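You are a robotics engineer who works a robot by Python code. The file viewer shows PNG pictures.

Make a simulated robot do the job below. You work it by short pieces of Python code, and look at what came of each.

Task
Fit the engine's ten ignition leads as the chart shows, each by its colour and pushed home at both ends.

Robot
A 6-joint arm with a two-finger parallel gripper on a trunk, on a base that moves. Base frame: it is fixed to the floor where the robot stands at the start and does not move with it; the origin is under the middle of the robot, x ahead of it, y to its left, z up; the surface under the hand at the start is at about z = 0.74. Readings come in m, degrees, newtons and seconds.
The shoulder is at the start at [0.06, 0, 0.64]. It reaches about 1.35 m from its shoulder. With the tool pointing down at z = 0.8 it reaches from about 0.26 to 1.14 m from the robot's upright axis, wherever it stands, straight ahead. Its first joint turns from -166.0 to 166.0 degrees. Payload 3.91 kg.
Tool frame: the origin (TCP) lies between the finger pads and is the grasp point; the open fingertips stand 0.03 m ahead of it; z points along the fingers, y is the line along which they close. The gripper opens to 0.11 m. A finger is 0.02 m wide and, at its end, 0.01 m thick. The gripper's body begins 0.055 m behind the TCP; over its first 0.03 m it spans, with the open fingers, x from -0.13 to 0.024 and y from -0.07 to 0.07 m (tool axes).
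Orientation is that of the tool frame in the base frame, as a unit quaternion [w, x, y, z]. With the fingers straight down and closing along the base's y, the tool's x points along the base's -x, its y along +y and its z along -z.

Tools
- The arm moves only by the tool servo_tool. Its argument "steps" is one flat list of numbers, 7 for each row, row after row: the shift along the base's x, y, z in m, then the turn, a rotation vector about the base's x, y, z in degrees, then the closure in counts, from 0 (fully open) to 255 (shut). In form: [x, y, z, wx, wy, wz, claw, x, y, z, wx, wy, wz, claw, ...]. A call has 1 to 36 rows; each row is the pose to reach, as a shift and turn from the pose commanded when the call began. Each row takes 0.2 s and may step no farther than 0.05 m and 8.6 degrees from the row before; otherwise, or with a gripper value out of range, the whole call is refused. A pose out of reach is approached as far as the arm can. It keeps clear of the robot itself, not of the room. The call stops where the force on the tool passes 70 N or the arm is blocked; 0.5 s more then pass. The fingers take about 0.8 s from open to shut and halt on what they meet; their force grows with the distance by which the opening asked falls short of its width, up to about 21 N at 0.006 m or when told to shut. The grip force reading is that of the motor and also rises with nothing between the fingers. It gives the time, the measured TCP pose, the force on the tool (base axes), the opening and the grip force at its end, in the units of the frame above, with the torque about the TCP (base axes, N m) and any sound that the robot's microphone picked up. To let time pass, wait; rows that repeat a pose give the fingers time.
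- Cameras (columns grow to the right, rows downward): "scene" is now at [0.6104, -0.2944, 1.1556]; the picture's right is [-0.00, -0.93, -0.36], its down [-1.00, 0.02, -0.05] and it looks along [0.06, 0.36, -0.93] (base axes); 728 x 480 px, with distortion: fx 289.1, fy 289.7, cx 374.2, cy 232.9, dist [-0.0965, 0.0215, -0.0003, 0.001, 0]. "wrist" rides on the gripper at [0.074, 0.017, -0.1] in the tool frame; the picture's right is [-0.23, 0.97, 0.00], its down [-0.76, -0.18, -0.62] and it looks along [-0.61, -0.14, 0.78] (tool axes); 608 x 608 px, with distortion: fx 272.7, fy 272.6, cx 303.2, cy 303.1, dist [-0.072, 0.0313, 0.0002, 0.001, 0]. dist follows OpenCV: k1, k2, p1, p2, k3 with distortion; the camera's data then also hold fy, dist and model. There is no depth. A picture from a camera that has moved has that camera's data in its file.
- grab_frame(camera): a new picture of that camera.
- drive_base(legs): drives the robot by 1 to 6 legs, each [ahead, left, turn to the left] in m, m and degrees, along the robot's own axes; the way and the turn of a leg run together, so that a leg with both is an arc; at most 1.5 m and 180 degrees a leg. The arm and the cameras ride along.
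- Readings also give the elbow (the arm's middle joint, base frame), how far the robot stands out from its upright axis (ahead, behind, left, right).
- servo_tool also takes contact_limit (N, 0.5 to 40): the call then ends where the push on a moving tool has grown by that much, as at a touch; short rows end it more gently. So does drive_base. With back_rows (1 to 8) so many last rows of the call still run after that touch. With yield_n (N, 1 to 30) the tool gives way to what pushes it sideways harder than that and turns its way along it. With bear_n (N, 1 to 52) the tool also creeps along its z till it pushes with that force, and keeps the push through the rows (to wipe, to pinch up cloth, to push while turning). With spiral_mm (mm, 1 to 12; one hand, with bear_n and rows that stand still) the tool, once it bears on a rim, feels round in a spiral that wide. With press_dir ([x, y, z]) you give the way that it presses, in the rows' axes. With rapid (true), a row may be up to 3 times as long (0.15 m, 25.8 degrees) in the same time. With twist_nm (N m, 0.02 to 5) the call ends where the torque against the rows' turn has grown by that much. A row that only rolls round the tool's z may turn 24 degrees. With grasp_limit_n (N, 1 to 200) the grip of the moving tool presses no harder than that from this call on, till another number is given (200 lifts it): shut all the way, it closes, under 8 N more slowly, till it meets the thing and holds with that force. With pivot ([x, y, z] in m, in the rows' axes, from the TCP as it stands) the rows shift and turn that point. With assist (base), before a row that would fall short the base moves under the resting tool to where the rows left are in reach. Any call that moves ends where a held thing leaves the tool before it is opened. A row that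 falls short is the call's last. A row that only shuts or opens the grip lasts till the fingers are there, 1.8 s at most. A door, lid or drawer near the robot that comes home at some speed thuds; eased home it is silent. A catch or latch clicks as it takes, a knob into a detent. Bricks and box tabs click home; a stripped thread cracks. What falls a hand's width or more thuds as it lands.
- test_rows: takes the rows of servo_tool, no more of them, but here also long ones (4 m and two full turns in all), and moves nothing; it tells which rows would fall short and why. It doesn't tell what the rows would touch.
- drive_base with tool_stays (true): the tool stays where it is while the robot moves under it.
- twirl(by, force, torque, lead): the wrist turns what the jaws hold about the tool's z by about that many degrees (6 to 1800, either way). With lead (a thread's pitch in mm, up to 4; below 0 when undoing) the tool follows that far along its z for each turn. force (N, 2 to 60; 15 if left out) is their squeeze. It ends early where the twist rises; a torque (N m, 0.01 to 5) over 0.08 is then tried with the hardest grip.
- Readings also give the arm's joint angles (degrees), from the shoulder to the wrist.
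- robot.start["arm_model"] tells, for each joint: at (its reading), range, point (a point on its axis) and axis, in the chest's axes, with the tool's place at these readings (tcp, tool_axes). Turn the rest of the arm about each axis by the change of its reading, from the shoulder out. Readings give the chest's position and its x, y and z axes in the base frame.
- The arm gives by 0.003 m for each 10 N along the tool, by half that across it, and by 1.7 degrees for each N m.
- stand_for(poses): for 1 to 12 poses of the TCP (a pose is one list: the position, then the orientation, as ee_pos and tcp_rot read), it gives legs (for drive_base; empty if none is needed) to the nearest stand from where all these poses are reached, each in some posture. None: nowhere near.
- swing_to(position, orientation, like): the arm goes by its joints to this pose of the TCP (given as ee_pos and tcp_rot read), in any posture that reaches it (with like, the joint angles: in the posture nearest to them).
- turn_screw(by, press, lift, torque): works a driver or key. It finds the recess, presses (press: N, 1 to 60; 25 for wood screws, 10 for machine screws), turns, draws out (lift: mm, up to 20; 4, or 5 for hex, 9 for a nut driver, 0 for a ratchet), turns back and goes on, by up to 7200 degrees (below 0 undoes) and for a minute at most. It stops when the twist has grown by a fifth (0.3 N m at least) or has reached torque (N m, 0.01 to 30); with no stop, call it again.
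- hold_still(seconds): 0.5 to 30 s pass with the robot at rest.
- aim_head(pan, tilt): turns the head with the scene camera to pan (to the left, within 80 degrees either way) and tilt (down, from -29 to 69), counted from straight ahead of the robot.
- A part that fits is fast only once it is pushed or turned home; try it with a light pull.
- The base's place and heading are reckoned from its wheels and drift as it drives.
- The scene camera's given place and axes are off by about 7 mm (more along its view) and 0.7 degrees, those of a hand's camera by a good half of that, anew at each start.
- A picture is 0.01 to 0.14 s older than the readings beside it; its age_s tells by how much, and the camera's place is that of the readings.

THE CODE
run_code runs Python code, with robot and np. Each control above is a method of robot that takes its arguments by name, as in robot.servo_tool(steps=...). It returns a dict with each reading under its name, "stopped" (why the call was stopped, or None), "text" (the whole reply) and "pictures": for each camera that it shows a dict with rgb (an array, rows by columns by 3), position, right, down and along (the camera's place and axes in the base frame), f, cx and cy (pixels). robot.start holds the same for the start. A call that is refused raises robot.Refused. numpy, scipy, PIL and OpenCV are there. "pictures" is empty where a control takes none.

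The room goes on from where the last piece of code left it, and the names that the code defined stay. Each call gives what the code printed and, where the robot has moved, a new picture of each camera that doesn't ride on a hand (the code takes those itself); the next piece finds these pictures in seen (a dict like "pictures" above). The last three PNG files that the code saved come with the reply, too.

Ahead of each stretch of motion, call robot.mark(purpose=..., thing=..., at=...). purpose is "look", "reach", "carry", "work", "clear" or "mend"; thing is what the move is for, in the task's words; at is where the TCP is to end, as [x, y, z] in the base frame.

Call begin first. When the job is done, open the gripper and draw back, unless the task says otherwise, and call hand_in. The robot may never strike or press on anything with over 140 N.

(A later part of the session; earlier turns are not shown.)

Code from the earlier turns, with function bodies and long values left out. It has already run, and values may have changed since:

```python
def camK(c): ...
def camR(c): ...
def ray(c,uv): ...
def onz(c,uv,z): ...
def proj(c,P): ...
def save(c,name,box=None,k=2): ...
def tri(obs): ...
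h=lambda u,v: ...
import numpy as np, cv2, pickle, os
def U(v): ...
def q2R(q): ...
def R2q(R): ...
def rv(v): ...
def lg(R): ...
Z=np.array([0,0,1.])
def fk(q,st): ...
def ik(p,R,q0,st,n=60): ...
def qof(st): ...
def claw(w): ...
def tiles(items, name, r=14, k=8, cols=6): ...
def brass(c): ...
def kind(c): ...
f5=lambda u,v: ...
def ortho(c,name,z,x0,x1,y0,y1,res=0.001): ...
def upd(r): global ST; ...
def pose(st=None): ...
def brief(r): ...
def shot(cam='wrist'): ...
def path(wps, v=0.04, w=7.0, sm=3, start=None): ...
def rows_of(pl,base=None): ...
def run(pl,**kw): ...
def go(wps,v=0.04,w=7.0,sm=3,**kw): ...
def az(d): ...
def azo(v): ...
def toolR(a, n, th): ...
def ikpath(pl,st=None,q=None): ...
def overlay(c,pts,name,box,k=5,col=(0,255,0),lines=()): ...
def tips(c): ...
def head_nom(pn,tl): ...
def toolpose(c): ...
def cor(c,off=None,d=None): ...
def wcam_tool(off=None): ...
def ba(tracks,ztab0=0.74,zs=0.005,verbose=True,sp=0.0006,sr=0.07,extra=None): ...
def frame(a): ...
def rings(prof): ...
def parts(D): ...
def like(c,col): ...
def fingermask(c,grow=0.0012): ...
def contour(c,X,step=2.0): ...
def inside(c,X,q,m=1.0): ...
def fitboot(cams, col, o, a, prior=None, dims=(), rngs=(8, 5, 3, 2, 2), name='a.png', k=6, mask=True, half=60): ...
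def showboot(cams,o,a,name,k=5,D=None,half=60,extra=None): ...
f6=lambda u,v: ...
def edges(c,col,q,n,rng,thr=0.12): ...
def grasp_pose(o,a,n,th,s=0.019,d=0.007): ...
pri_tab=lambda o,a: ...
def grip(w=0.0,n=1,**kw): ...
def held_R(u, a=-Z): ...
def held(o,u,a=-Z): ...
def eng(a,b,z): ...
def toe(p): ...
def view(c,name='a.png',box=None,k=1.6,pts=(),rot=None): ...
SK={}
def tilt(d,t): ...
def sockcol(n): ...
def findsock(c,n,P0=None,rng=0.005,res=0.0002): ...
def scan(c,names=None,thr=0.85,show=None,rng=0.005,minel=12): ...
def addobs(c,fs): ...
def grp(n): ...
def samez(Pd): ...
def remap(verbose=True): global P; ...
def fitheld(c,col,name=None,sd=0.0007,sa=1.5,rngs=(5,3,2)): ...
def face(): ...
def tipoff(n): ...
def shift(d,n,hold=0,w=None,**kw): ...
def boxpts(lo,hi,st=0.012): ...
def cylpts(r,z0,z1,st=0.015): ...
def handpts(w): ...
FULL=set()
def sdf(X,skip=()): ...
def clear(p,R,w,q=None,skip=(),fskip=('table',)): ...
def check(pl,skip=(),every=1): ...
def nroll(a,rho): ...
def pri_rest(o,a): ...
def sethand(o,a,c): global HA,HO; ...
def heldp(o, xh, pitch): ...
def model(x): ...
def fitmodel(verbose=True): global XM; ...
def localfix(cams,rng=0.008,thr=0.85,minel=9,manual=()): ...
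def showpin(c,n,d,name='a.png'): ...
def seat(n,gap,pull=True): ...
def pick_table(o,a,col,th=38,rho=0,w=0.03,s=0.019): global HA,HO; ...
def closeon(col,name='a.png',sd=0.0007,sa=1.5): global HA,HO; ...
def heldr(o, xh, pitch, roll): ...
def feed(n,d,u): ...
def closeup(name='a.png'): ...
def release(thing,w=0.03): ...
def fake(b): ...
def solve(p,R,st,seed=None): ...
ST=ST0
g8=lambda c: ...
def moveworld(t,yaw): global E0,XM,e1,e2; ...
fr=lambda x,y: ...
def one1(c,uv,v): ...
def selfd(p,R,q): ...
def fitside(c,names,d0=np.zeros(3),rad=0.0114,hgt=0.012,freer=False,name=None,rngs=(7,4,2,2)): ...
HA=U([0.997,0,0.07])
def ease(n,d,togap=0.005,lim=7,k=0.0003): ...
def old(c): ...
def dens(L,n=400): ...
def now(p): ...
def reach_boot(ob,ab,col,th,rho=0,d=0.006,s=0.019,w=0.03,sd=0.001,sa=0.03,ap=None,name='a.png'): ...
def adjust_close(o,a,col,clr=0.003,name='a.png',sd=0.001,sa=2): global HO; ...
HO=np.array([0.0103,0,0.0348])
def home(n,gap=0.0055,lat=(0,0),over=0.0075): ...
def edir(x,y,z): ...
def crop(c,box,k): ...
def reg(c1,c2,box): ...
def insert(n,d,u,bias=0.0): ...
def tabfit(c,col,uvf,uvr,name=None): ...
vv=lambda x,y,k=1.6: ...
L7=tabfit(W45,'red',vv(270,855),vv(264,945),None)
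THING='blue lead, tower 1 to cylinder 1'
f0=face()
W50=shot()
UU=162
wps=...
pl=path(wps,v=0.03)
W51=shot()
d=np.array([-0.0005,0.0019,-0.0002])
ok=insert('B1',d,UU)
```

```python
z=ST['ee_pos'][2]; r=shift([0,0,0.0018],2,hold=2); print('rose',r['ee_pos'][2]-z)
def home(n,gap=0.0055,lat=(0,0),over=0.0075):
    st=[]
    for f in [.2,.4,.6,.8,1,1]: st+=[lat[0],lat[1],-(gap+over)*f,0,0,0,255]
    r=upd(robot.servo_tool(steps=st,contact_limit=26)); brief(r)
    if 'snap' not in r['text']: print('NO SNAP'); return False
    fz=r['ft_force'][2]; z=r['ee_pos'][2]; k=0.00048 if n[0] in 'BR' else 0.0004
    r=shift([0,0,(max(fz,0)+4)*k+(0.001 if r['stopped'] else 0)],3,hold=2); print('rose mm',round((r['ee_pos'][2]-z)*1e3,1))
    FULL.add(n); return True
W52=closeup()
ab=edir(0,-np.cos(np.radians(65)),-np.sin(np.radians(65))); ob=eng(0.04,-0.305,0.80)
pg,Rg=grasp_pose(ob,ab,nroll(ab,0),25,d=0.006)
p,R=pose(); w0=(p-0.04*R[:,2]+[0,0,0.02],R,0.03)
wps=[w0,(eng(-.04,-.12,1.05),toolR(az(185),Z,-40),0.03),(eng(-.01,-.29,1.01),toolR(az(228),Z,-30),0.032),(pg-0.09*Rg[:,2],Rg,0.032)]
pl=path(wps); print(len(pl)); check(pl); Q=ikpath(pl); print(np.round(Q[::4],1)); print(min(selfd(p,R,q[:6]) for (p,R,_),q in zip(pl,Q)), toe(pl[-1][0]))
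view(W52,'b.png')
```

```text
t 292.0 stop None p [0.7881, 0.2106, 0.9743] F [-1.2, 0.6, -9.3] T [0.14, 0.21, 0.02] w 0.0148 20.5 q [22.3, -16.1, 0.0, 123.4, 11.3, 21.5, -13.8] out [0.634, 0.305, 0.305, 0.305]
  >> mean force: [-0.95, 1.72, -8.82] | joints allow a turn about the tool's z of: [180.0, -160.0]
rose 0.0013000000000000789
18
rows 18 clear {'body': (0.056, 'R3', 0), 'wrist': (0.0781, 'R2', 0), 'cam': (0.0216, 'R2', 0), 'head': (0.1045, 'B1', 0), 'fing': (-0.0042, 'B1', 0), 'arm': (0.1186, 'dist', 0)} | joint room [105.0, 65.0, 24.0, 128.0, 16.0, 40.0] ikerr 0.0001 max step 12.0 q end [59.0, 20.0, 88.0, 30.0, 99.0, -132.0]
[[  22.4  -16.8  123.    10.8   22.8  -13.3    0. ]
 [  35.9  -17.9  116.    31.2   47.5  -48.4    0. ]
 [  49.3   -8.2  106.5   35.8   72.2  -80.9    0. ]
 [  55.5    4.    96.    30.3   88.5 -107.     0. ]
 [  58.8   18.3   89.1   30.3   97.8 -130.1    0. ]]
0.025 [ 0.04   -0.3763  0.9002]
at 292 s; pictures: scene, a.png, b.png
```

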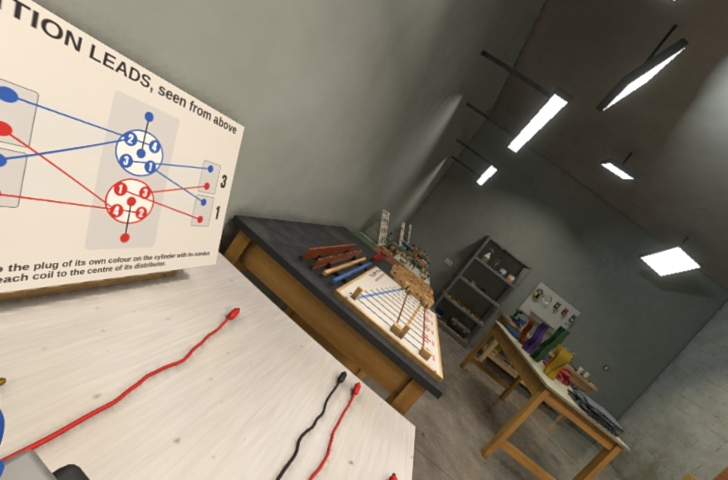

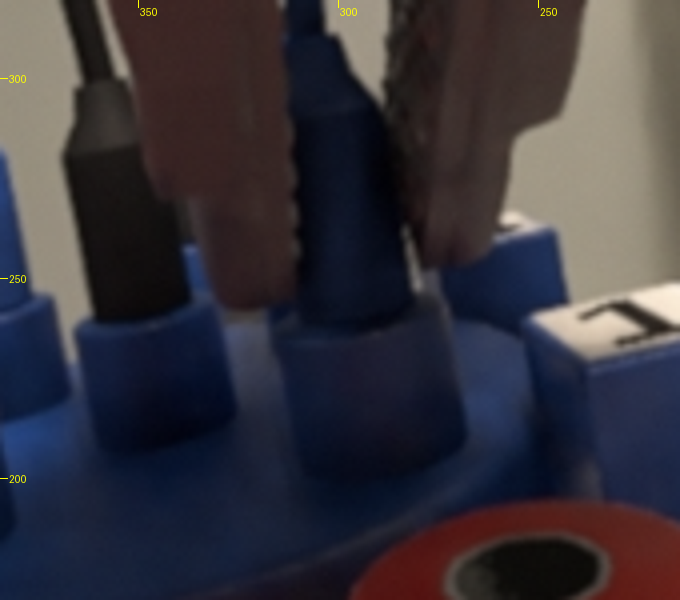

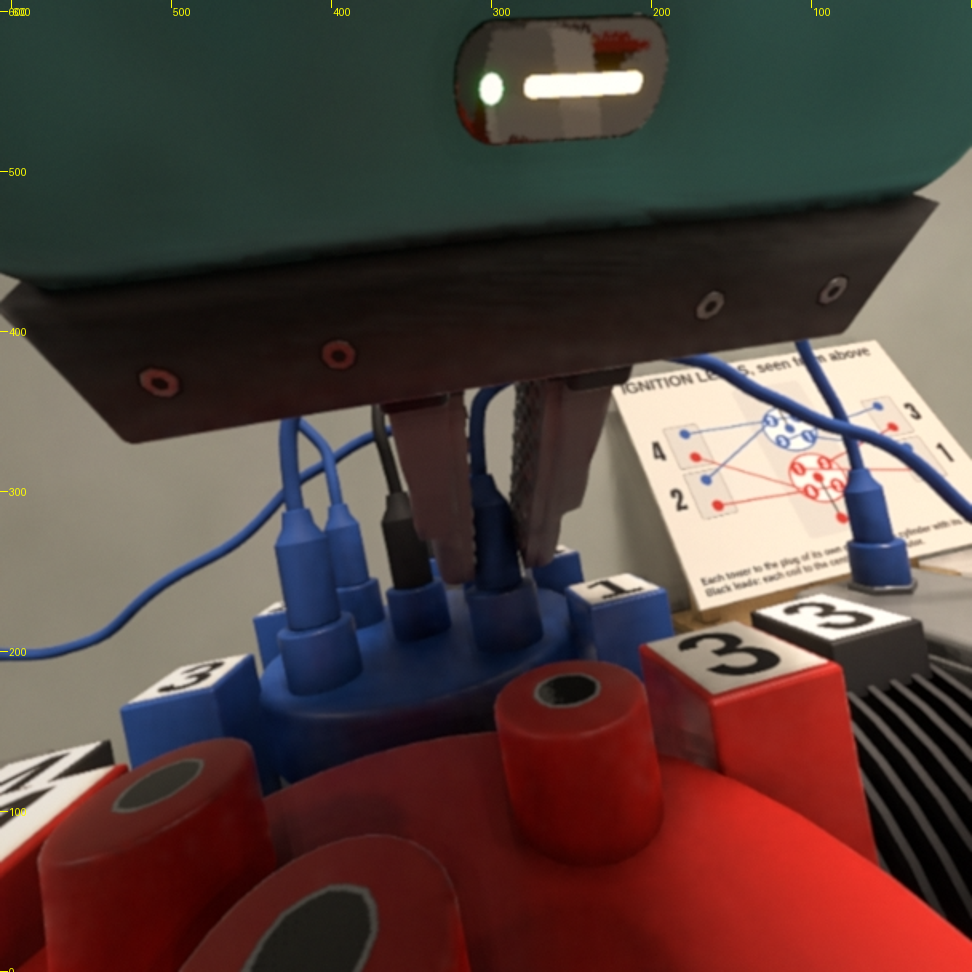

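```python
w0=release(THING)
wps=[w0,(eng(-.04,-.12,1.05),toolR(az(185),Z,-40),0.03),(eng(-.015,-.29,1.01),toolR(az(225),Z,-33),0.032),(eng(.025,-.37,.915),toolR(az(240),Z,-36),0.032)]
robot.mark(purpose='reach',thing='free end of the blue lead from tower 1',at=pg.tolist())
r=run(path(wps)); W53=shot(); view(W53,'a.png')
```

```text
t 293.4 stop None p [0.7882, 0.2104, 0.9743] F [0.3, -0.1, -0.3] T [0.01, -0.01, 0.04] w 0.0305 0.1 q [22.3, -16.0, 0.0, 123.3, 11.4, 21.7, -13.9] out [0.636, 0.305, 0.305, 0.305]
  >> mean force: [-0.06, -0.02, -0.25] | joints allow a turn about the tool's z of: [180.0, -160.0]
t 297.4 stop None p [0.6764, -0.1121, 0.9159] F [0.2, 0.2, 0.9] T [-0.02, 0.02, 0.0] w 0.0314 0.1 q [59.6, 15.2, 0.0, 91.8, 31.2, 93.2, -124.8] out [0.59, 0.305, 0.305, 0.704]
  >> joints allow a turn about the tool's z of: [290.0, -40.0]
at 297 s; pictures: scene, a.png
```

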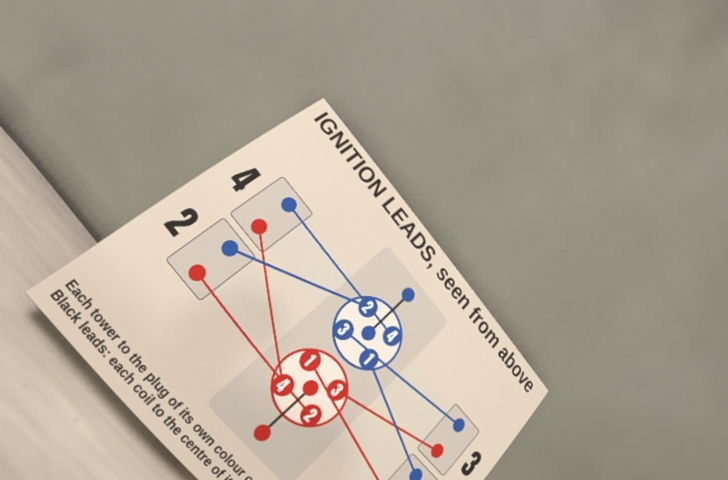

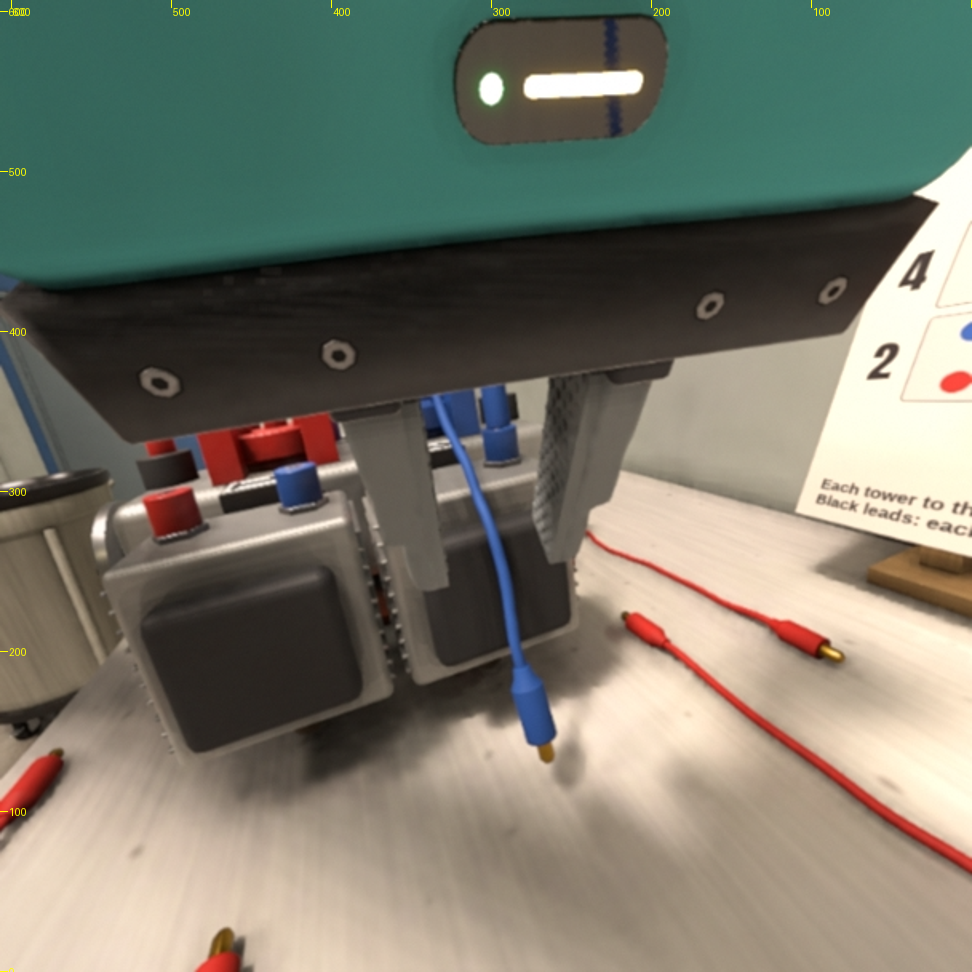

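```python
cc=cor(W53)
def onplane(c,uv,e2v):
    dvec=ray(c,uv); dvec=dvec[1] if isinstance(dvec,tuple) else dvec
    n=edir(0,1,0); t=((eng(0,e2v,0)-c['position'])@n)/(dvec@n); return c['position']+t*dvec
for ev in(-.30,-.31,-.32,-.33,-.34): print(toe(onplane(cc,vv(541,741),ev)),toe(onplane(cc,vv(521,668),ev+0.015)))
ob=onplane(cc,vv(541,741),-.325); ab=U(ob-onplane(cc,vv(521,668),-.308))
res=[]
for ev,dv in((-.315,.012),(-.325,.017),(-.335,.022)):
    ob=onplane(cc,vv(541,741),ev); ab=U(ob-onplane(cc,vv(521,668),ev+dv))
    o1,a1,_=fitboot([cc],'blue',ob,ab,prior=lambda o,a:[*((o-ob)/0.02),*((a-ab)/0.3)],rngs=(8,5,3,2,2),name='b.png',half=50,k=8); print(toe(o1)); res.append((o1,a1))
```

```text
[ 0.055 -0.3    0.75 ] [ 0.0546 -0.285   0.7887]
[ 0.0513 -0.31    0.7612] [ 0.0512 -0.295   0.797 ]
[ 0.0476 -0.32    0.7724] [ 0.0478 -0.305   0.8053]
[ 0.0439 -0.33    0.7836] [ 0.0445 -0.315   0.8136]
[ 0.0402 -0.34    0.7948] [ 0.0411 -0.325   0.8219]
fit o [ 0.7055 -0.085   0.7892] a [-0.0653 -0.3167 -0.9463] az 258.3 el -71.1 n 105 med 0.20 sd mm [3.  3.4 4.8] deg [2.4 1.6] {} bias [-0.6 -0.6]
[ 0.0437 -0.3333  0.7892]
fit o [ 0.705  -0.0856  0.79  ] a [-0.0626 -0.3131 -0.9477] az 258.7 el -71.4 n 105 med 0.20 sd mm [3.  3.4 4.7] deg [2.3 1.5] {} bias [-0.7 -0.7]
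[ 0.0434 -0.334   0.79  ]
fit o [ 0.7044 -0.0862  0.7908] a [-0.0604 -0.3097 -0.9489] az 259.0 el -71.6 n 105 med 0.20 sd mm [3.  3.4 4.8] deg [2.4 1.4] {} bias [-0.8 -0.7]
[ 0.0431 -0.3348  0.7908]
at 297 s; pictures: b.png
```

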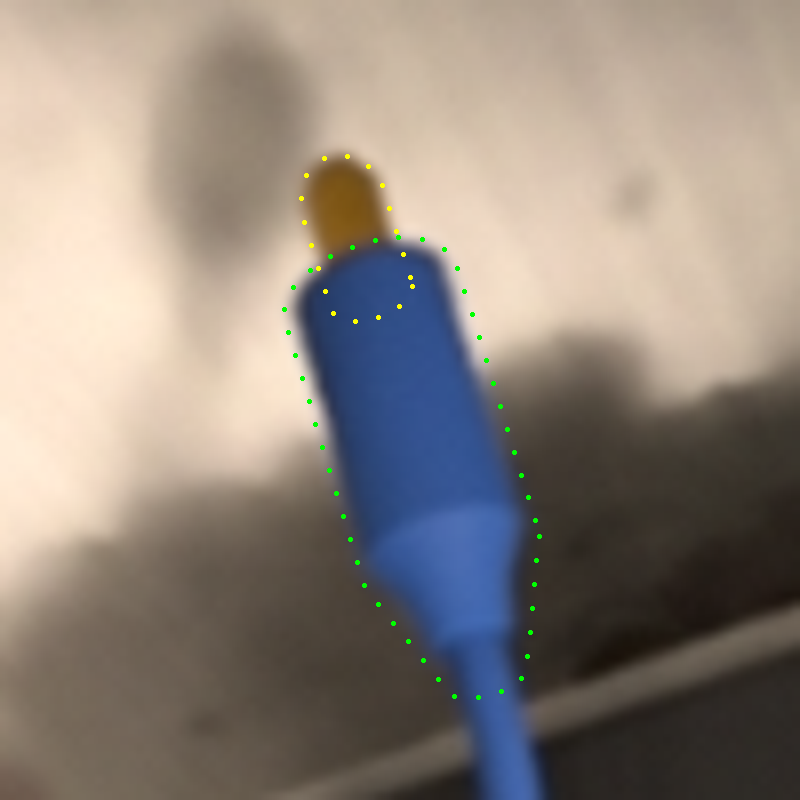

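```python
ob=onplane(cc,vv(541,741),-.323); ab=res[0][1]
pg,Rg=grasp_pose(ob,ab,nroll(ab,0),28,d=0.006)
for rho in(0,-10,10,-20,20):
    pg_,Rg_=grasp_pose(ob,ab,nroll(ab,rho),28,d=0.006); q=ikpath([(pg_-0.04*Rg_[:,2],Rg_,0.03),(pg_,Rg_,0.03)])[-1,:6]; print(rho,azo(-Rg_[:,2]),np.round(q),selfd(pg_,Rg_,q),clear(pg_,Rg_,0.03,q))
```

```text
0 258.34413485002756 [  56.   23.   94.   29.   95. -141.] 0.026 {'body': (0.077, 'rcov'), 'wrist': (0.1223, 'table'), 'cam': (0.0654, 'table'), 'head': (0.0618, 'rheads'), 'fing': (0.0347, 'rcov'), 'arm': (0.1367, 'rheads')}
-10 271.2144809482013 [  54.   25.   91.   23.  101. -145.] 0.02 {'body': (0.0677, 'rcov'), 'wrist': (0.1163, 'rcov'), 'cam': (0.0647, 'table'), 'head': (0.0503, 'rheads'), 'fing': (0.0314, 'rcov'), 'arm': (0.1304, 'rheads')}
10 245.47378875185385 [  58.   21.   98.   35.   89. -138.] 0.033 {'body': (0.0847, 'rcov'), 'wrist': (0.1215, 'table'), 'cam': (0.0648, 'table'), 'head': (0.0728, 'rheads'), 'fing': (0.0385, 'rcov'), 'arm': (0.1386, 'rheads')}
-20 283.836591145147 [  52.   27.   88.   17.  106. -149.] 0.012 {'body': (0.0583, 'rcov'), 'wrist': (0.1067, 'rcov'), 'cam': (0.0625, 'table'), 'head': (0.0396, 'rheads'), 'fing': (0.0286, 'rcov'), 'arm': (0.12, 'rheads')}
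20 232.85167855490818 [  59.   18.  102.   41.   83. -136.] 0.039 {'body': (0.0722, 'rcov'), 'wrist': (0.1193, 'table'), 'cam': (0.0628, 'table'), 'head': (0.0802, 'rheads'), 'fing': (0.035, 'rcov'), 'arm': (0.136, 'rheads')}
at 297 s; pictures: none, as the robot has not moved
```

```python
RHO=15
pg,Rg=grasp_pose(ob,ab,nroll(ab,RHO),28,d=0.006)
r=go([(pg-0.038*Rg[:,2],Rg,0.032)],v=0.025,sm=2); W54=shot()
o1,a1,_=fitboot([cor(W54)],'blue',ob,ab,prior=lambda o,a:[*((o-ob)/0.01),*((a-ab)/0.2)],rngs=(14,10,6,3,2),name='b.png',half=70,k=5); print(toe(o1))
o2,a2,_=fitboot([cor(W54),cor(W53)],'blue',o1,a1,rngs=(7,5,3,2),name='c.png',half=60,k=5); print(toe(o2))
```

```text
t 299.1 stop None p [0.6873, -0.1139, 0.836] F [-0.8, 0.0, 0.0] T [-0.02, -0.01, 0.02] w 0.0314 0.0 q [60.3, 19.1, 0.0, 96.7, 36.7, 89.9, -136.1] out [0.581, 0.305, 0.305, 0.719]
  >> joints allow a turn about the tool's z of: [300.0, -30.0]
fit o [ 0.7158 -0.0742  0.7747] a [-0.1136 -0.3842 -0.9162] az 253.5 el -66.4 n 121 med 0.21 sd mm [1.3 1.8 1. ] deg [1.7 1.1] {} bias [ 1.1 -0. ]
[ 0.0496 -0.3195  0.7747]
fit o [ 0.7148 -0.0754  0.7754] a [-0.1081 -0.3828 -0.9175] az 254.2 el -66.6 n 220 med 0.37 sd mm [0.3 0.4 0.3] deg [1.4 1. ] {} bias [ 1.  -0.1  0.3  0. ]
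[ 0.049  -0.321   0.7754]
at 299 s; pictures: scene, b.png, c.png
```

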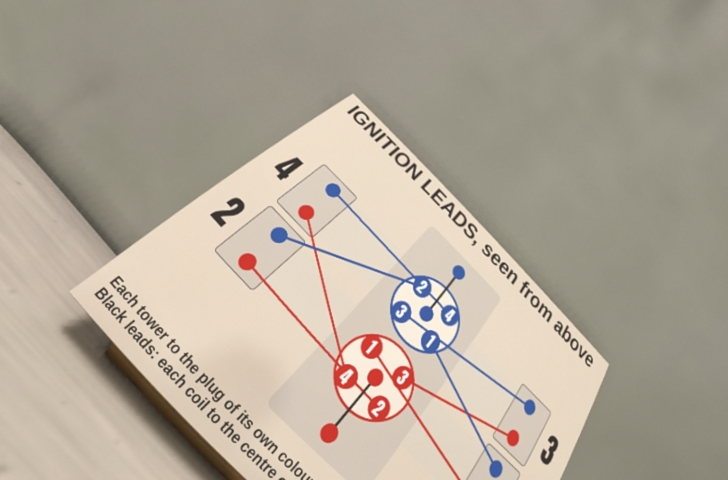

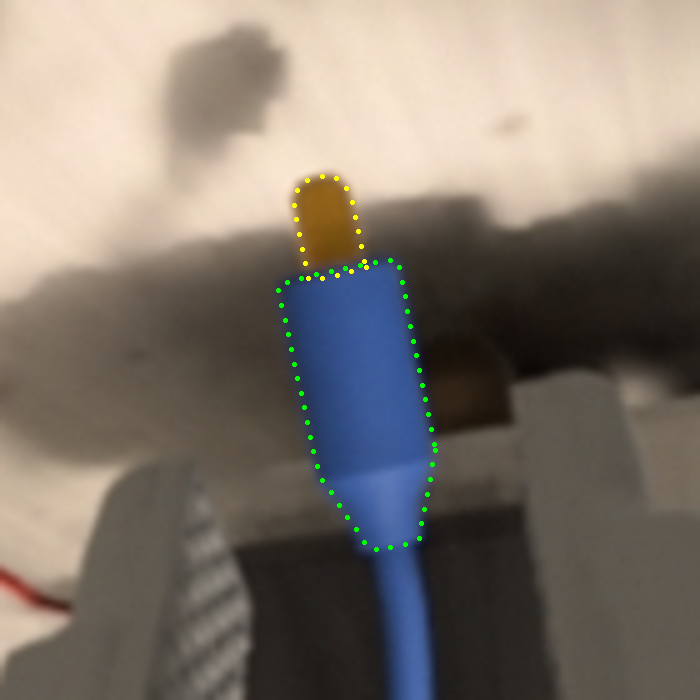

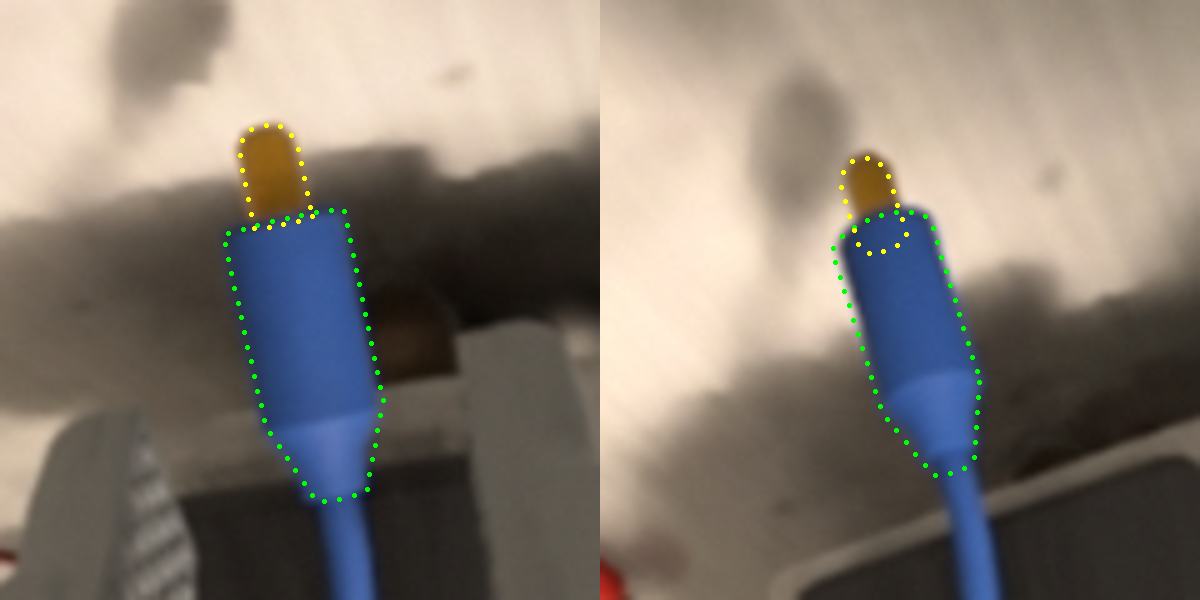

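```python
c,o,a=reach_boot(o2,a2,'blue',th=30,rho=RHO,sd=0.001,name='b.png')
p,R=pose(); print('depth of axis from nominal', (HO-np.array([0.0106,0,0.0337]))*1e3)
if np.linalg.norm(HO-np.array([0.0106,0,0.0337]))<0.004:
    c=adjust_close(o,a,'blue',clr=0.0025); print(HO,HA)
```

```text
rows 7 clear {'body': (0.0617, 'rcov', 6), 'wrist': (0.1097, 'rcov', 6), 'cam': (0.0797, 'table', 6), 'head': (0.0601, 'b3', 6), 'fing': (0.0328, 'rcov', 6), 'arm': (0.1329, 'rheads', 6)} | joint room [104.0, 99.0, 45.0, 128.0, 28.0, 37.0] ikerr 0.0000 max step 4.0 q end [57.0, 17.0, 102.0, 35.0, 79.0, -133.0]
self 0.042
t 300.4 stop None p [0.6989, -0.0969, 0.8221] F [0.9, -0.6, 0.3] T [0.0, -0.03, -0.03] w 0.0301 0.0 q [58.2, 16.5, 0.0, 100.5, 35.0, 81.2, -133.0] out [0.597, 0.305, 0.305, 0.681]
  >> joints allow a turn about the tool's z of: [300.0, -40.0]
t 301.7 stop None p [0.7058, -0.085, 0.8084] F [-0.4, 0.2, -0.4] T [-0.01, 0.0, 0.0] w 0.0301 0.0 q [57.3, 16.4, 0.0, 102.2, 35.8, 79.2, -133.7] out [0.603, 0.305, 0.305, 0.67]
  >> joints allow a turn about the tool's z of: [300.0, -30.0]
fit o [ 0.7156 -0.076   0.7763] a [-0.0852 -0.3468 -0.9341] az 256.2 el -69.1 n 150 med 0.16 sd mm [0.5 0.6 0.4] deg [0.8 0.6] {} bias [ 0.1 -0.2]
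before closing [ 0.0096 -0.0008  0.0333] [0.8435 0.0028 0.5371]
theta 32.48590858287579
depth of axis from nominal [-1.0268  0.     -0.3508]
corner clearance mm 1.4 shift [0.1 0.4 1. ]
t 302.7 stop None p [0.7056, -0.0849, 0.8092] F [-0.1, -0.1, 0.2] T [0.03, -0.01, 0.0] w 0.0152 20.7 q [57.2, 16.3, 0.0, 102.1, 35.4, 79.1, -133.3] out [0.604, 0.305, 0.305, 0.669]
  >> mean force: [-0.3, -0.02, -0.23] | joints allow a turn about the tool's z of: [300.0, -30.0]
fit o [ 0.7142 -0.0758  0.7755] a [-0.1021 -0.3367 -0.936 ] az 253.1 el -69.4 n 73 med 0.16 sd mm [0.6 0.6 0.5] deg [1.  0.8] {} bias [-0.1 -0.2]
in tool [0.0107 0.0005 0.0343] [0.8398 0.0195 0.5425] shift mm (a,n,y) [ 0.4 -0.2  0.5] lean [-0.4  1.1]
corner clearance mm 2.9
[0.0108 0.     0.0342] [0.8435 0.     0.5371]
at 303 s; pictures: scene, b.png, a.png
```

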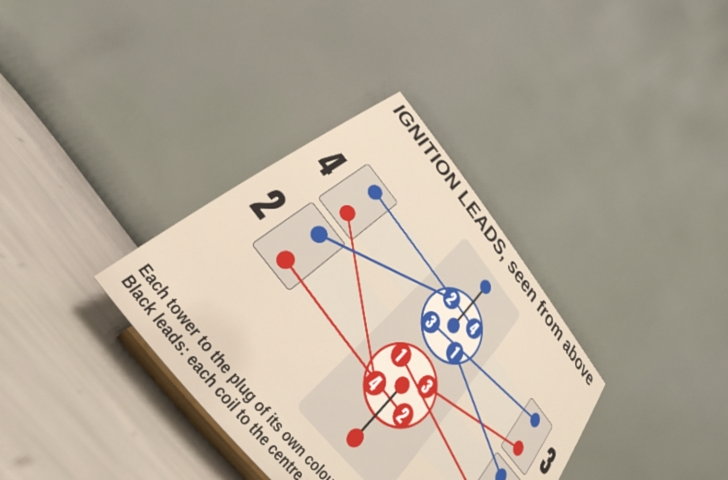

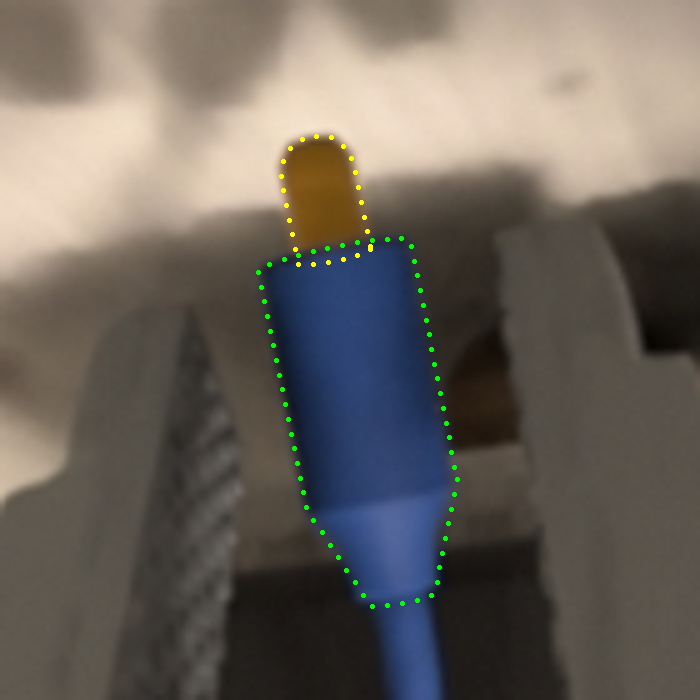

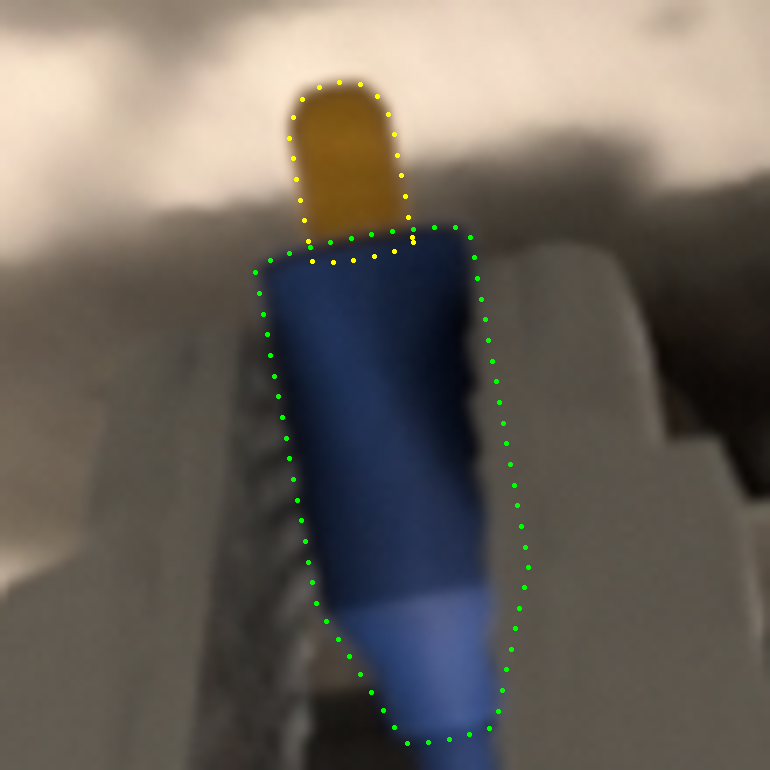

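```python
UU=228; p,R=pose()
wps=[(p+0.07*Z-0.008*edir(0,1,0),R,0),(*heldp(eng(.03,-.32,.94),236,76),0),(*heldp(eng(-.015,-.26,.978),230,86),0),(*held(SK['b1']+0.045*Z,UU),0)]
pl=path(wps,v=0.035); check(pl); Q=ikpath(pl); sd_=min(selfd(p,R,q[:6]) for (p,R,_),q in zip(pl,Q)); print(sd_, clear(*held(SK['b1'],UU),0.03))
assert sd_>0.025
robot.mark(purpose='carry',thing=THING,at=pl[-1][0].tolist())
r=run(pl); W55=shot(); d1=localfix([W55],thr=0.7); ho,ha=fitheld(W55,'blue',name='c.png'); view(W55,'a.png')
fitside(W55,['b1'],d1,rad=0.0111); ds=fitside(W55,['b1','r1','r3'],d1,rad=0.0111)
```

```text
rows 11 clear {'body': (0.0624, 'rcov', 0), 'wrist': (0.1164, 'rheads', 0), 'cam': (0.0921, 'table', 0), 'head': (0.0608, 'b3', 0), 'fing': (0.0325, 'rcov', 0), 'arm': (0.14, 'rheads', 0)} | joint room [104.0, 85.0, 39.0, 111.0, 18.0, 39.0] ikerr 0.0001 max step 4.0 q end [60.0, 1.0, 108.0, 53.0, 95.0, -116.0]
0.034 {'body': (0.0601, 'rheads'), 'wrist': (0.1162, 'rheads'), 'cam': (0.0761, 'rheads'), 'head': (0.1226, 'b3'), 'fing': (0.0058, 'b1')}
t 305.4 stop None p [0.654, 0.0336, 0.9869] F [-0.7, 0.2, 0.1] T [-0.02, 0.03, -0.02] w 0.0152 21.1 q [60.3, 1.1, 0.0, 107.7, 53.3, 95.1, -116.2] out [0.528, 0.305, 0.305, 0.574]
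  >> joints allow a turn about the tool's z of: [280.0, -50.0]
{'r3': (0.93, [0.4, -1.2]), 'b1': (0.85, [1.2, -1.6]), 'r1': (0.96, [0.8, -0.8])}
true minus read, mm [-0.7  1.4 -0.2] sd [0.3 0.4 0.3] rot [-0.01 -0.04 -0.  ] res [0.4 1.  0.3]
fit o [0.6691 0.0511 0.9592] a [-0.0163  0.0043 -0.9999] az 165.1 el -89.0 n 64 med 0.17 sd mm [0.5 0.4 0.2] deg [1.1 1. ] {} bias [-0.4 -0.5]
in tool [0.0111 0.0005 0.0343] [0.8495 0.0121 0.5274] shift mm (a,n,y) [ 0.3 -0.   0.5] lean [0.7 0.7]
side fix mm [ 5.5  5.3 -3.9] sd [2.5 2.1 1.6] bias 0.14 dr 0.0 n [68] med 0.25
side fix mm [-0.7 -0.   0.1] sd [0.1 0.1 0.1] bias 1.51 dr 0.0 n [65, 91, 53] med 0.35
at 305 s; pictures: scene, c.png, a.png
```

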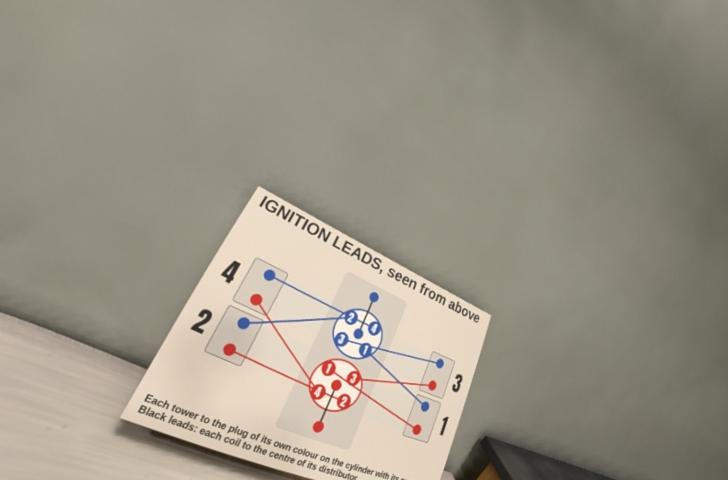

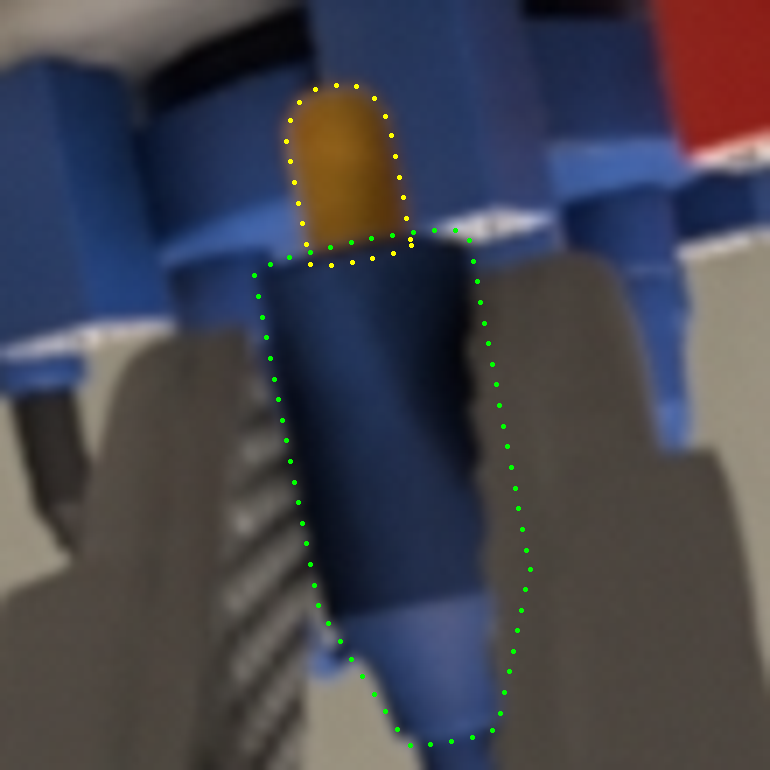

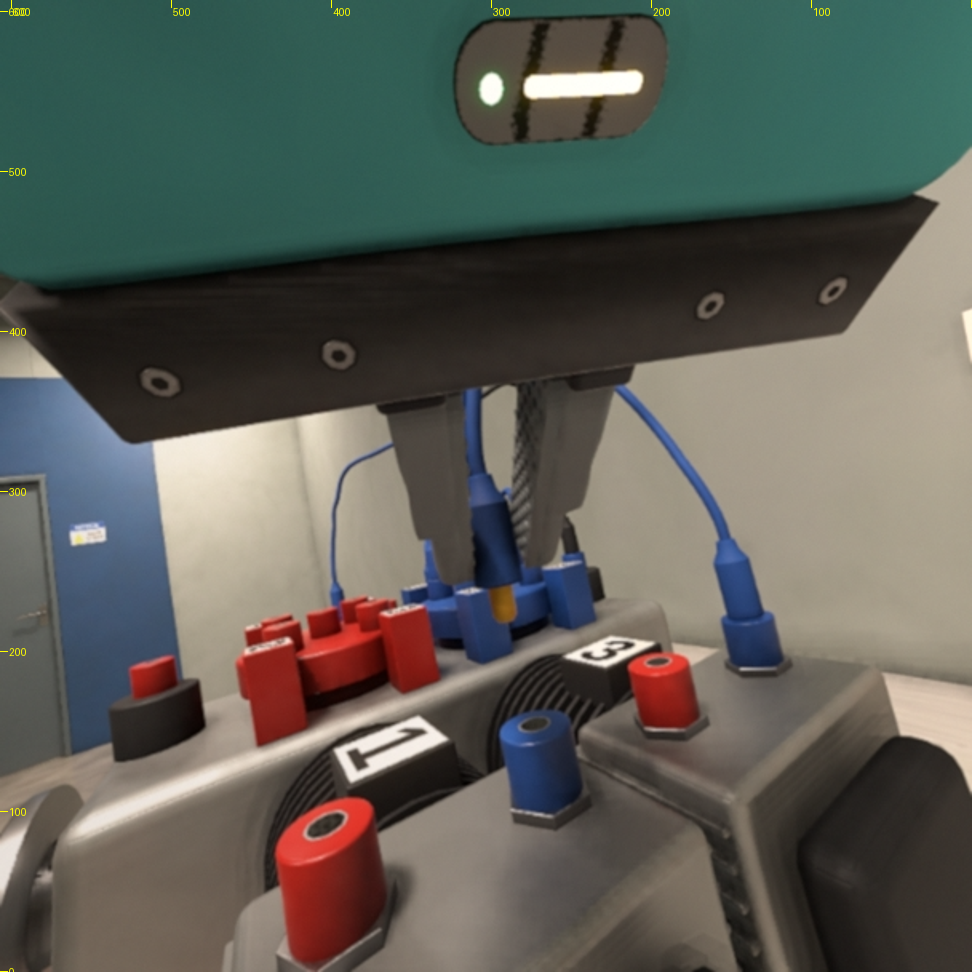

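```python
d=np.array([-0.0008,0.0016,-0.0003])
ok=insert('b1',d,UU); print(ok); W56=closeup()
```

```text
t 306.5 stop None p [0.6553, 0.0336, 0.9592] F [0.8, -0.1, 0.1] T [0.02, 0.01, 0.01] w 0.0152 20.7 q [60.1, 2.0, 0.0, 109.8, 53.2, 93.2, -118.4] out [0.53, 0.305, 0.305, 0.573]
  >> joints allow a turn about the tool's z of: [290.0, -50.0]
t 307.8 stop stopped in row 3: the force on the tool changed by as much as was asked; the commanded pose now lies on the row's line, as far along as the tool got p [0.6562, 0.0327, 0.9522] F [-0.7, -1.0, 0.3] T [-0.06, -0.01, -0.01] w 0.0152 21.0 q [60.1, 2.2, 0.0, 110.2, 53.1, 92.9, -118.9] out [0.53, 0.305, 0.305, 0.574]
  >> joints allow a turn about the tool's z of: [290.0, -50.0] | stopped in row 3: the force on the tool changed by as much as was asked; the commanded pose now lies on the row's line, as far along as the tool got
gap mm 10.7
t 309.1 stop stopped in row 3: the force on the tool changed by as much as was asked; the commanded pose now lies on the row's line, as far along as the tool got p [0.6543, 0.0336, 0.9521] F [-2.1, -1.0, -0.4] T [-0.04, 0.13, 0.03] w 0.0152 21.1 q [60.2, 2.2, 0.0, 110.3, 53.1, 92.7, -119.4] out [0.528, 0.305, 0.305, 0.574]
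  >> joints allow a turn about the tool's z of: [290.0, -50.0] | stopped in row 3: the force on the tool changed by as much as was asked; the commanded pose now lies on the row's line, as far along as the tool got
lat [-0.0002 -0.0003] gap mm 10.6
t 310.1 stop None p [0.6553, 0.0334, 0.9491] F [0.9, 0.9, 5.2] T [0.11, -0.05, 0.01] w 0.0154 20.1 q [60.3, 2.3, 0.0, 110.6, 53.5, 92.7, -119.8] out [0.528, 0.305, 0.305, 0.574]
  >> joints allow a turn about the tool's z of: [290.0, -50.0]
lat [-0.0005 -0.0003] gap mm 7.7
t 311.4 stop None p [0.6543, 0.0332, 0.9414] F [3.1, -2.0, 19.8] T [0.33, -0.49, -0.13] w 0.0152 20.9 q [60.4, 2.7, 0.0, 111.4, 54.0, 92.4, -121.0] out [0.525, 0.305, 0.305, 0.574]
  >> joints allow a turn about the tool's z of: [290.0, -50.0] | heard: snap
t 312.5 stop None p [0.655, 0.0321, 0.9415] F [2.4, -3.4, -4.6] T [-0.15, -0.05, -0.08] w 0.0152 21.5 q [60.2, 2.4, 0.0, 111.1, 53.1, 92.1, -120.4] out [0.528, 0.305, 0.305, 0.573]
  >> mean force: [2.1, -3.36, -4.62] | joints allow a turn about the tool's z of: [290.0, -50.0]
rose mm 0.1
True
at 313 s; pictures: scene, a.png
```

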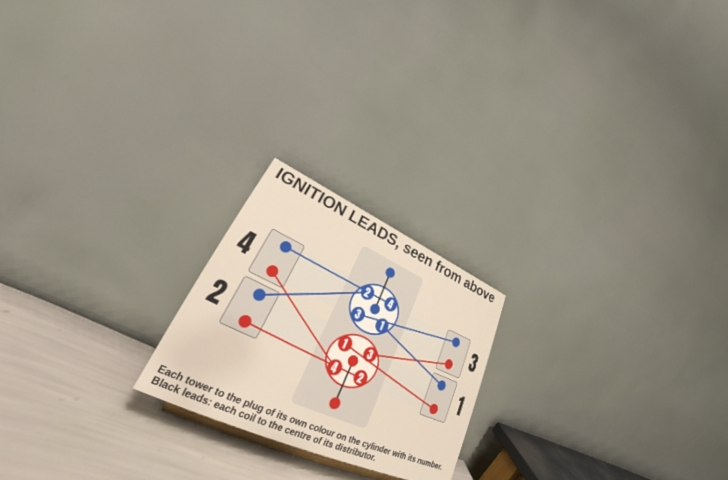

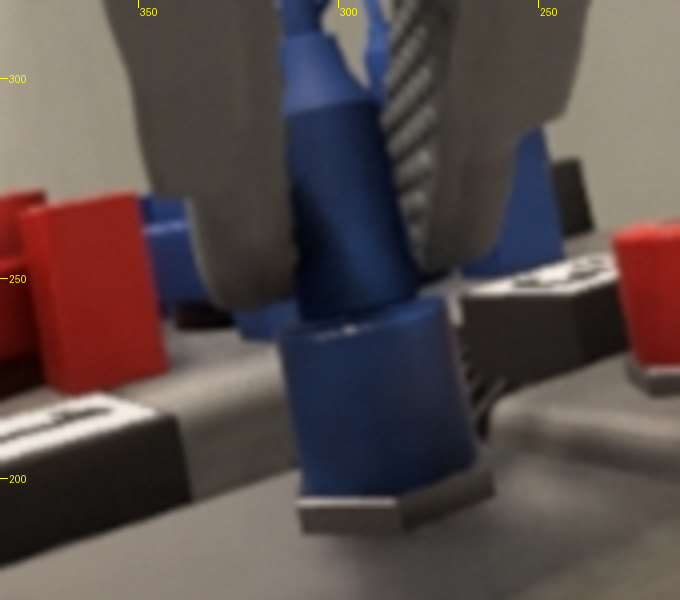

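```python
pg,Rg=grasp_pose(*L7,Z,38)
p,R=pose(); w0=(p-0.04*R[:,2]+[0,0,0.02],R,0.03)
wps=[w0,(eng(-.075,-.35,0.99),toolR(az(190),Z,-15),0.032),(eng(-.095,-.39,0.93),toolR(az(120),Z,10),0.034),(pg+[0,0,0.06],Rg,0.034)]
pl=path(wps); check(pl); Q=ikpath(pl); sd_=min(selfd(p,R,q[:6]) for (p,R,_),q in zip(pl,Q)); print(sd_,clear(pg,Rg,0.03,Q[-1,:6])); assert sd_>0.025
w0=release(THING); wps[0]=w0
THING='red lead, tower 3 to cylinder 3'
robot.mark(purpose='reach',thing=THING,at=pg.tolist())
r=run(path(wps)); W57=shot()
o,a,_=fitboot([cor(W57)],'red',*L7,prior=pri_tab,rngs=(14,10,6,3,2),name='a.png',half=110,k=4); print(toe(o))
```

```text
rows 30 clear {'body': (0.0699, 'b1', 0), 'wrist': (0.1296, 'rheads', 0), 'cam': (0.0881, 'rheads', 0), 'head': (0.0739, 'table', 29), 'fing': (-0.0042, 'b1', 0), 'arm': (0.1644, 'b1', 0)} | joint room [99.0, 82.0, 37.0, 111.0, 21.0, 52.0] ikerr 0.0001 max step 7.0 q end [65.0, 12.0, 107.0, 24.0, 91.0, 36.0]
0.036 {'body': (0.0597, 'table'), 'wrist': (0.0964, 'table'), 'cam': (0.0734, 'rcov'), 'head': (0.0139, 'table'), 'fing': (0.0797, 'rcov'), 'arm': (0.1702, 'rheads')}
t 314.1 stop None p [0.6547, 0.032, 0.9413] F [-0.8, 0.0, 0.1] T [-0.02, -0.01, -0.01] w 0.0305 0.2 q [60.2, 2.6, 0.0, 111.0, 53.1, 92.3, -120.3] out [0.528, 0.305, 0.305, 0.574]
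  >> mean force: [-0.37, 0.12, 0.26] | joints allow a turn about the tool's z of: [290.0, -50.0]
t 320.7 stop None p [0.5613, -0.0628, 0.8319] F [-0.2, 0.6, 0.4] T [-0.02, -0.01, -0.01] w 0.0342 0.0 q [65.0, 11.0, 0.0, 107.1, 24.6, 91.7, 36.1] out [0.429, 0.305, 0.305, 0.668]
  >> joints allow a turn about the tool's z of: [130.0, -200.0]
fit o [ 0.5716 -0.0354  0.7473] a [ 0.3086  0.9512 -0.0018] az 72.0 el -0.1 n 104 med 0.11 sd mm [0.1 0.1 0.3] deg [0.6 0.3] {} bias [0.4 0. ]
[-0.0991 -0.3339  0.7473]
at 321 s; pictures: scene, a.png
```

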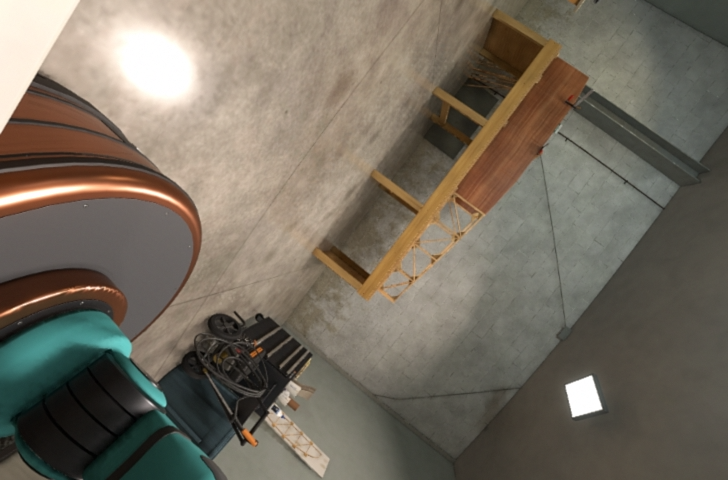

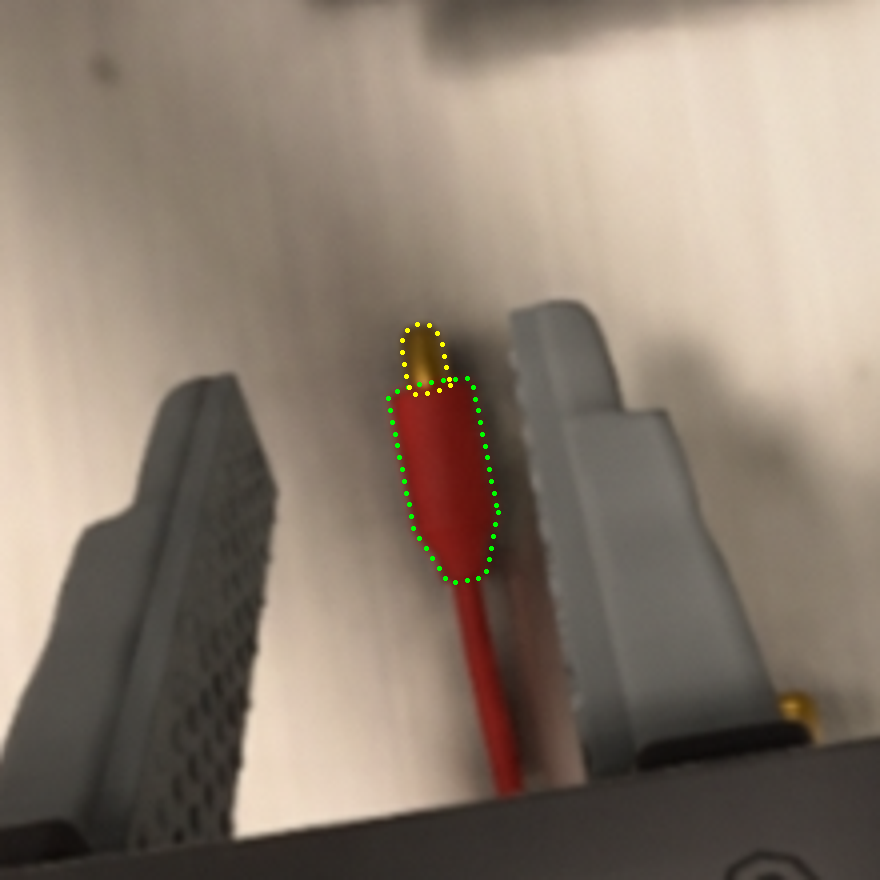

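```python
c,o,a=pick_table(o,a,'red',w=0.03); c=adjust_close(o,a,'red',clr=0.002,sd=0.0007,sa=1.5); print(HO,HA)
f0=face()
for u in (150,160,170,180,190):
    P_=held(SK['R3'],u); q=solve(*P_) if False else ikpath(path([(*heldr(eng(-.066,-.3,1.11),70,35,-90),0),(*P_,0)]))[-1,:6]; print(u,np.round(q),clear(*P_,0.03,q))
```

```text
t 322.4 stop None p [0.5632, -0.0645, 0.7762] F [0.0, 0.7, 0.0] T [0.01, -0.01, -0.02] w 0.0299 0.0 q [64.9, 13.5, 0.0, 110.2, 24.5, 86.4, 33.7] out [0.43, 0.305, 0.305, 0.669]
  >> joints allow a turn about the tool's z of: [130.0, -200.0]
t 323.8 stop stopped in row 3: the force on the tool changed by as much as was asked; the commanded pose now lies on the row's line, as far along as the tool got p [0.563, -0.0649, 0.7697] F [0.5, 1.9, 2.1] T [0.08, 0.01, 0.0] w 0.03 0.1 q [65.0, 13.9, 0.0, 110.4, 24.5, 86.0, 33.5] out [0.43, 0.305, 0.305, 0.67]
  >> joints allow a turn about the tool's z of: [130.0, -200.0] | stopped in row 3: the force on the tool changed by as much as was asked; the commanded pose now lies on the row's line, as far along as the tool got
finger low 0.7402
fit o [ 0.5724 -0.0364  0.748 ] a [ 0.3107  0.9505 -0.0086] az 71.9 el -0.5 n 147 med 0.15 sd mm [0.1 0.1 0.3] deg [0.5 0.2] {} bias [ 0.  -0.1]
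before closing [0.0103 0.0001 0.0356] [ 0.7826 -0.0014  0.6225]
theta 38.49996501399551
corner clearance mm 3.7 shift [ 0. -0.  0.]
t 324.5 stop None p [0.5631, -0.0647, 0.7697] F [-2.3, -1.3, 2.4] T [-0.01, 0.02, 0.02] w 0.0143 20.3 q [64.9, 13.9, 0.0, 110.4, 24.5, 86.0, 33.6] out [0.43, 0.305, 0.305, 0.67]
  >> mean force: [-0.61, 0.1, 1.59] | joints allow a turn about the tool's z of: [130.0, -200.0]
fit o [ 0.5727 -0.0362  0.7478] a [ 0.3051  0.9519 -0.0268] az 72.2 el -1.5 n 66 med 0.15 sd mm [0.1 0.2 0.7] deg [1.1 0.4] {} bias [-0.  0.]
in tool [0.0101 0.0002 0.0358] [ 0.7699 -0.0076  0.6382] shift mm (a,n,y) [-0.  -0.2  0.2] lean [-1.2 -0.4]
corner clearance mm 3.7
[0.0103 0.     0.0356] [0.7826 0.     0.6225]
150 [ 16. -24. 129. -23.  26.  29.] {'body': (0.0456, 'R4'), 'wrist': (0.0743, 'cR'), 'cam': (0.0169, 'cR'), 'head': (0.1157, 'dist'), 'fing': (0.0064, 'R3'), 'arm': (0.1121, 'cR')}
160 [ 21. -24. 129.   5.  24.  -6.] {'body': (0.0466, 'R2'), 'wrist': (0.0756, 'cR'), 'cam': (0.0196, 'cR'), 'head': (0.1168, 'dist'), 'fing': (0.0064, 'R3'), 'arm': (0.1143, 'cR')}
170 [ 27. -23. 129.  30.  28. -39.] {'body': (0.0468, 'R2'), 'wrist': (0.0797, 'cR'), 'cam': (0.0238, 'cR'), 'head': (0.1178, 'dist'), 'fing': (0.0064, 'R3'), 'arm': (0.1199, 'cR')}
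180 [ 31. -22. 128.  45.  36. -60.] {'body': (0.0476, 'R2'), 'wrist': (0.0859, 'dist'), 'cam': (0.0328, 'cR'), 'head': (0.1188, 'dist'), 'fing': (0.0064, 'R3'), 'arm': (0.1277, 'dist')}
190 [ 35. -20. 126.  52.  46. -74.] {'body': (0.0487, 'dist'), 'wrist': (0.0841, 'dist'), 'cam': (0.0473, 'dist'), 'head': (0.1194, 'dist'), 'fing': (0.0064, 'R3'), 'arm': (0.1259, 'dist')}
at 324 s; pictures: scene, a.png
```

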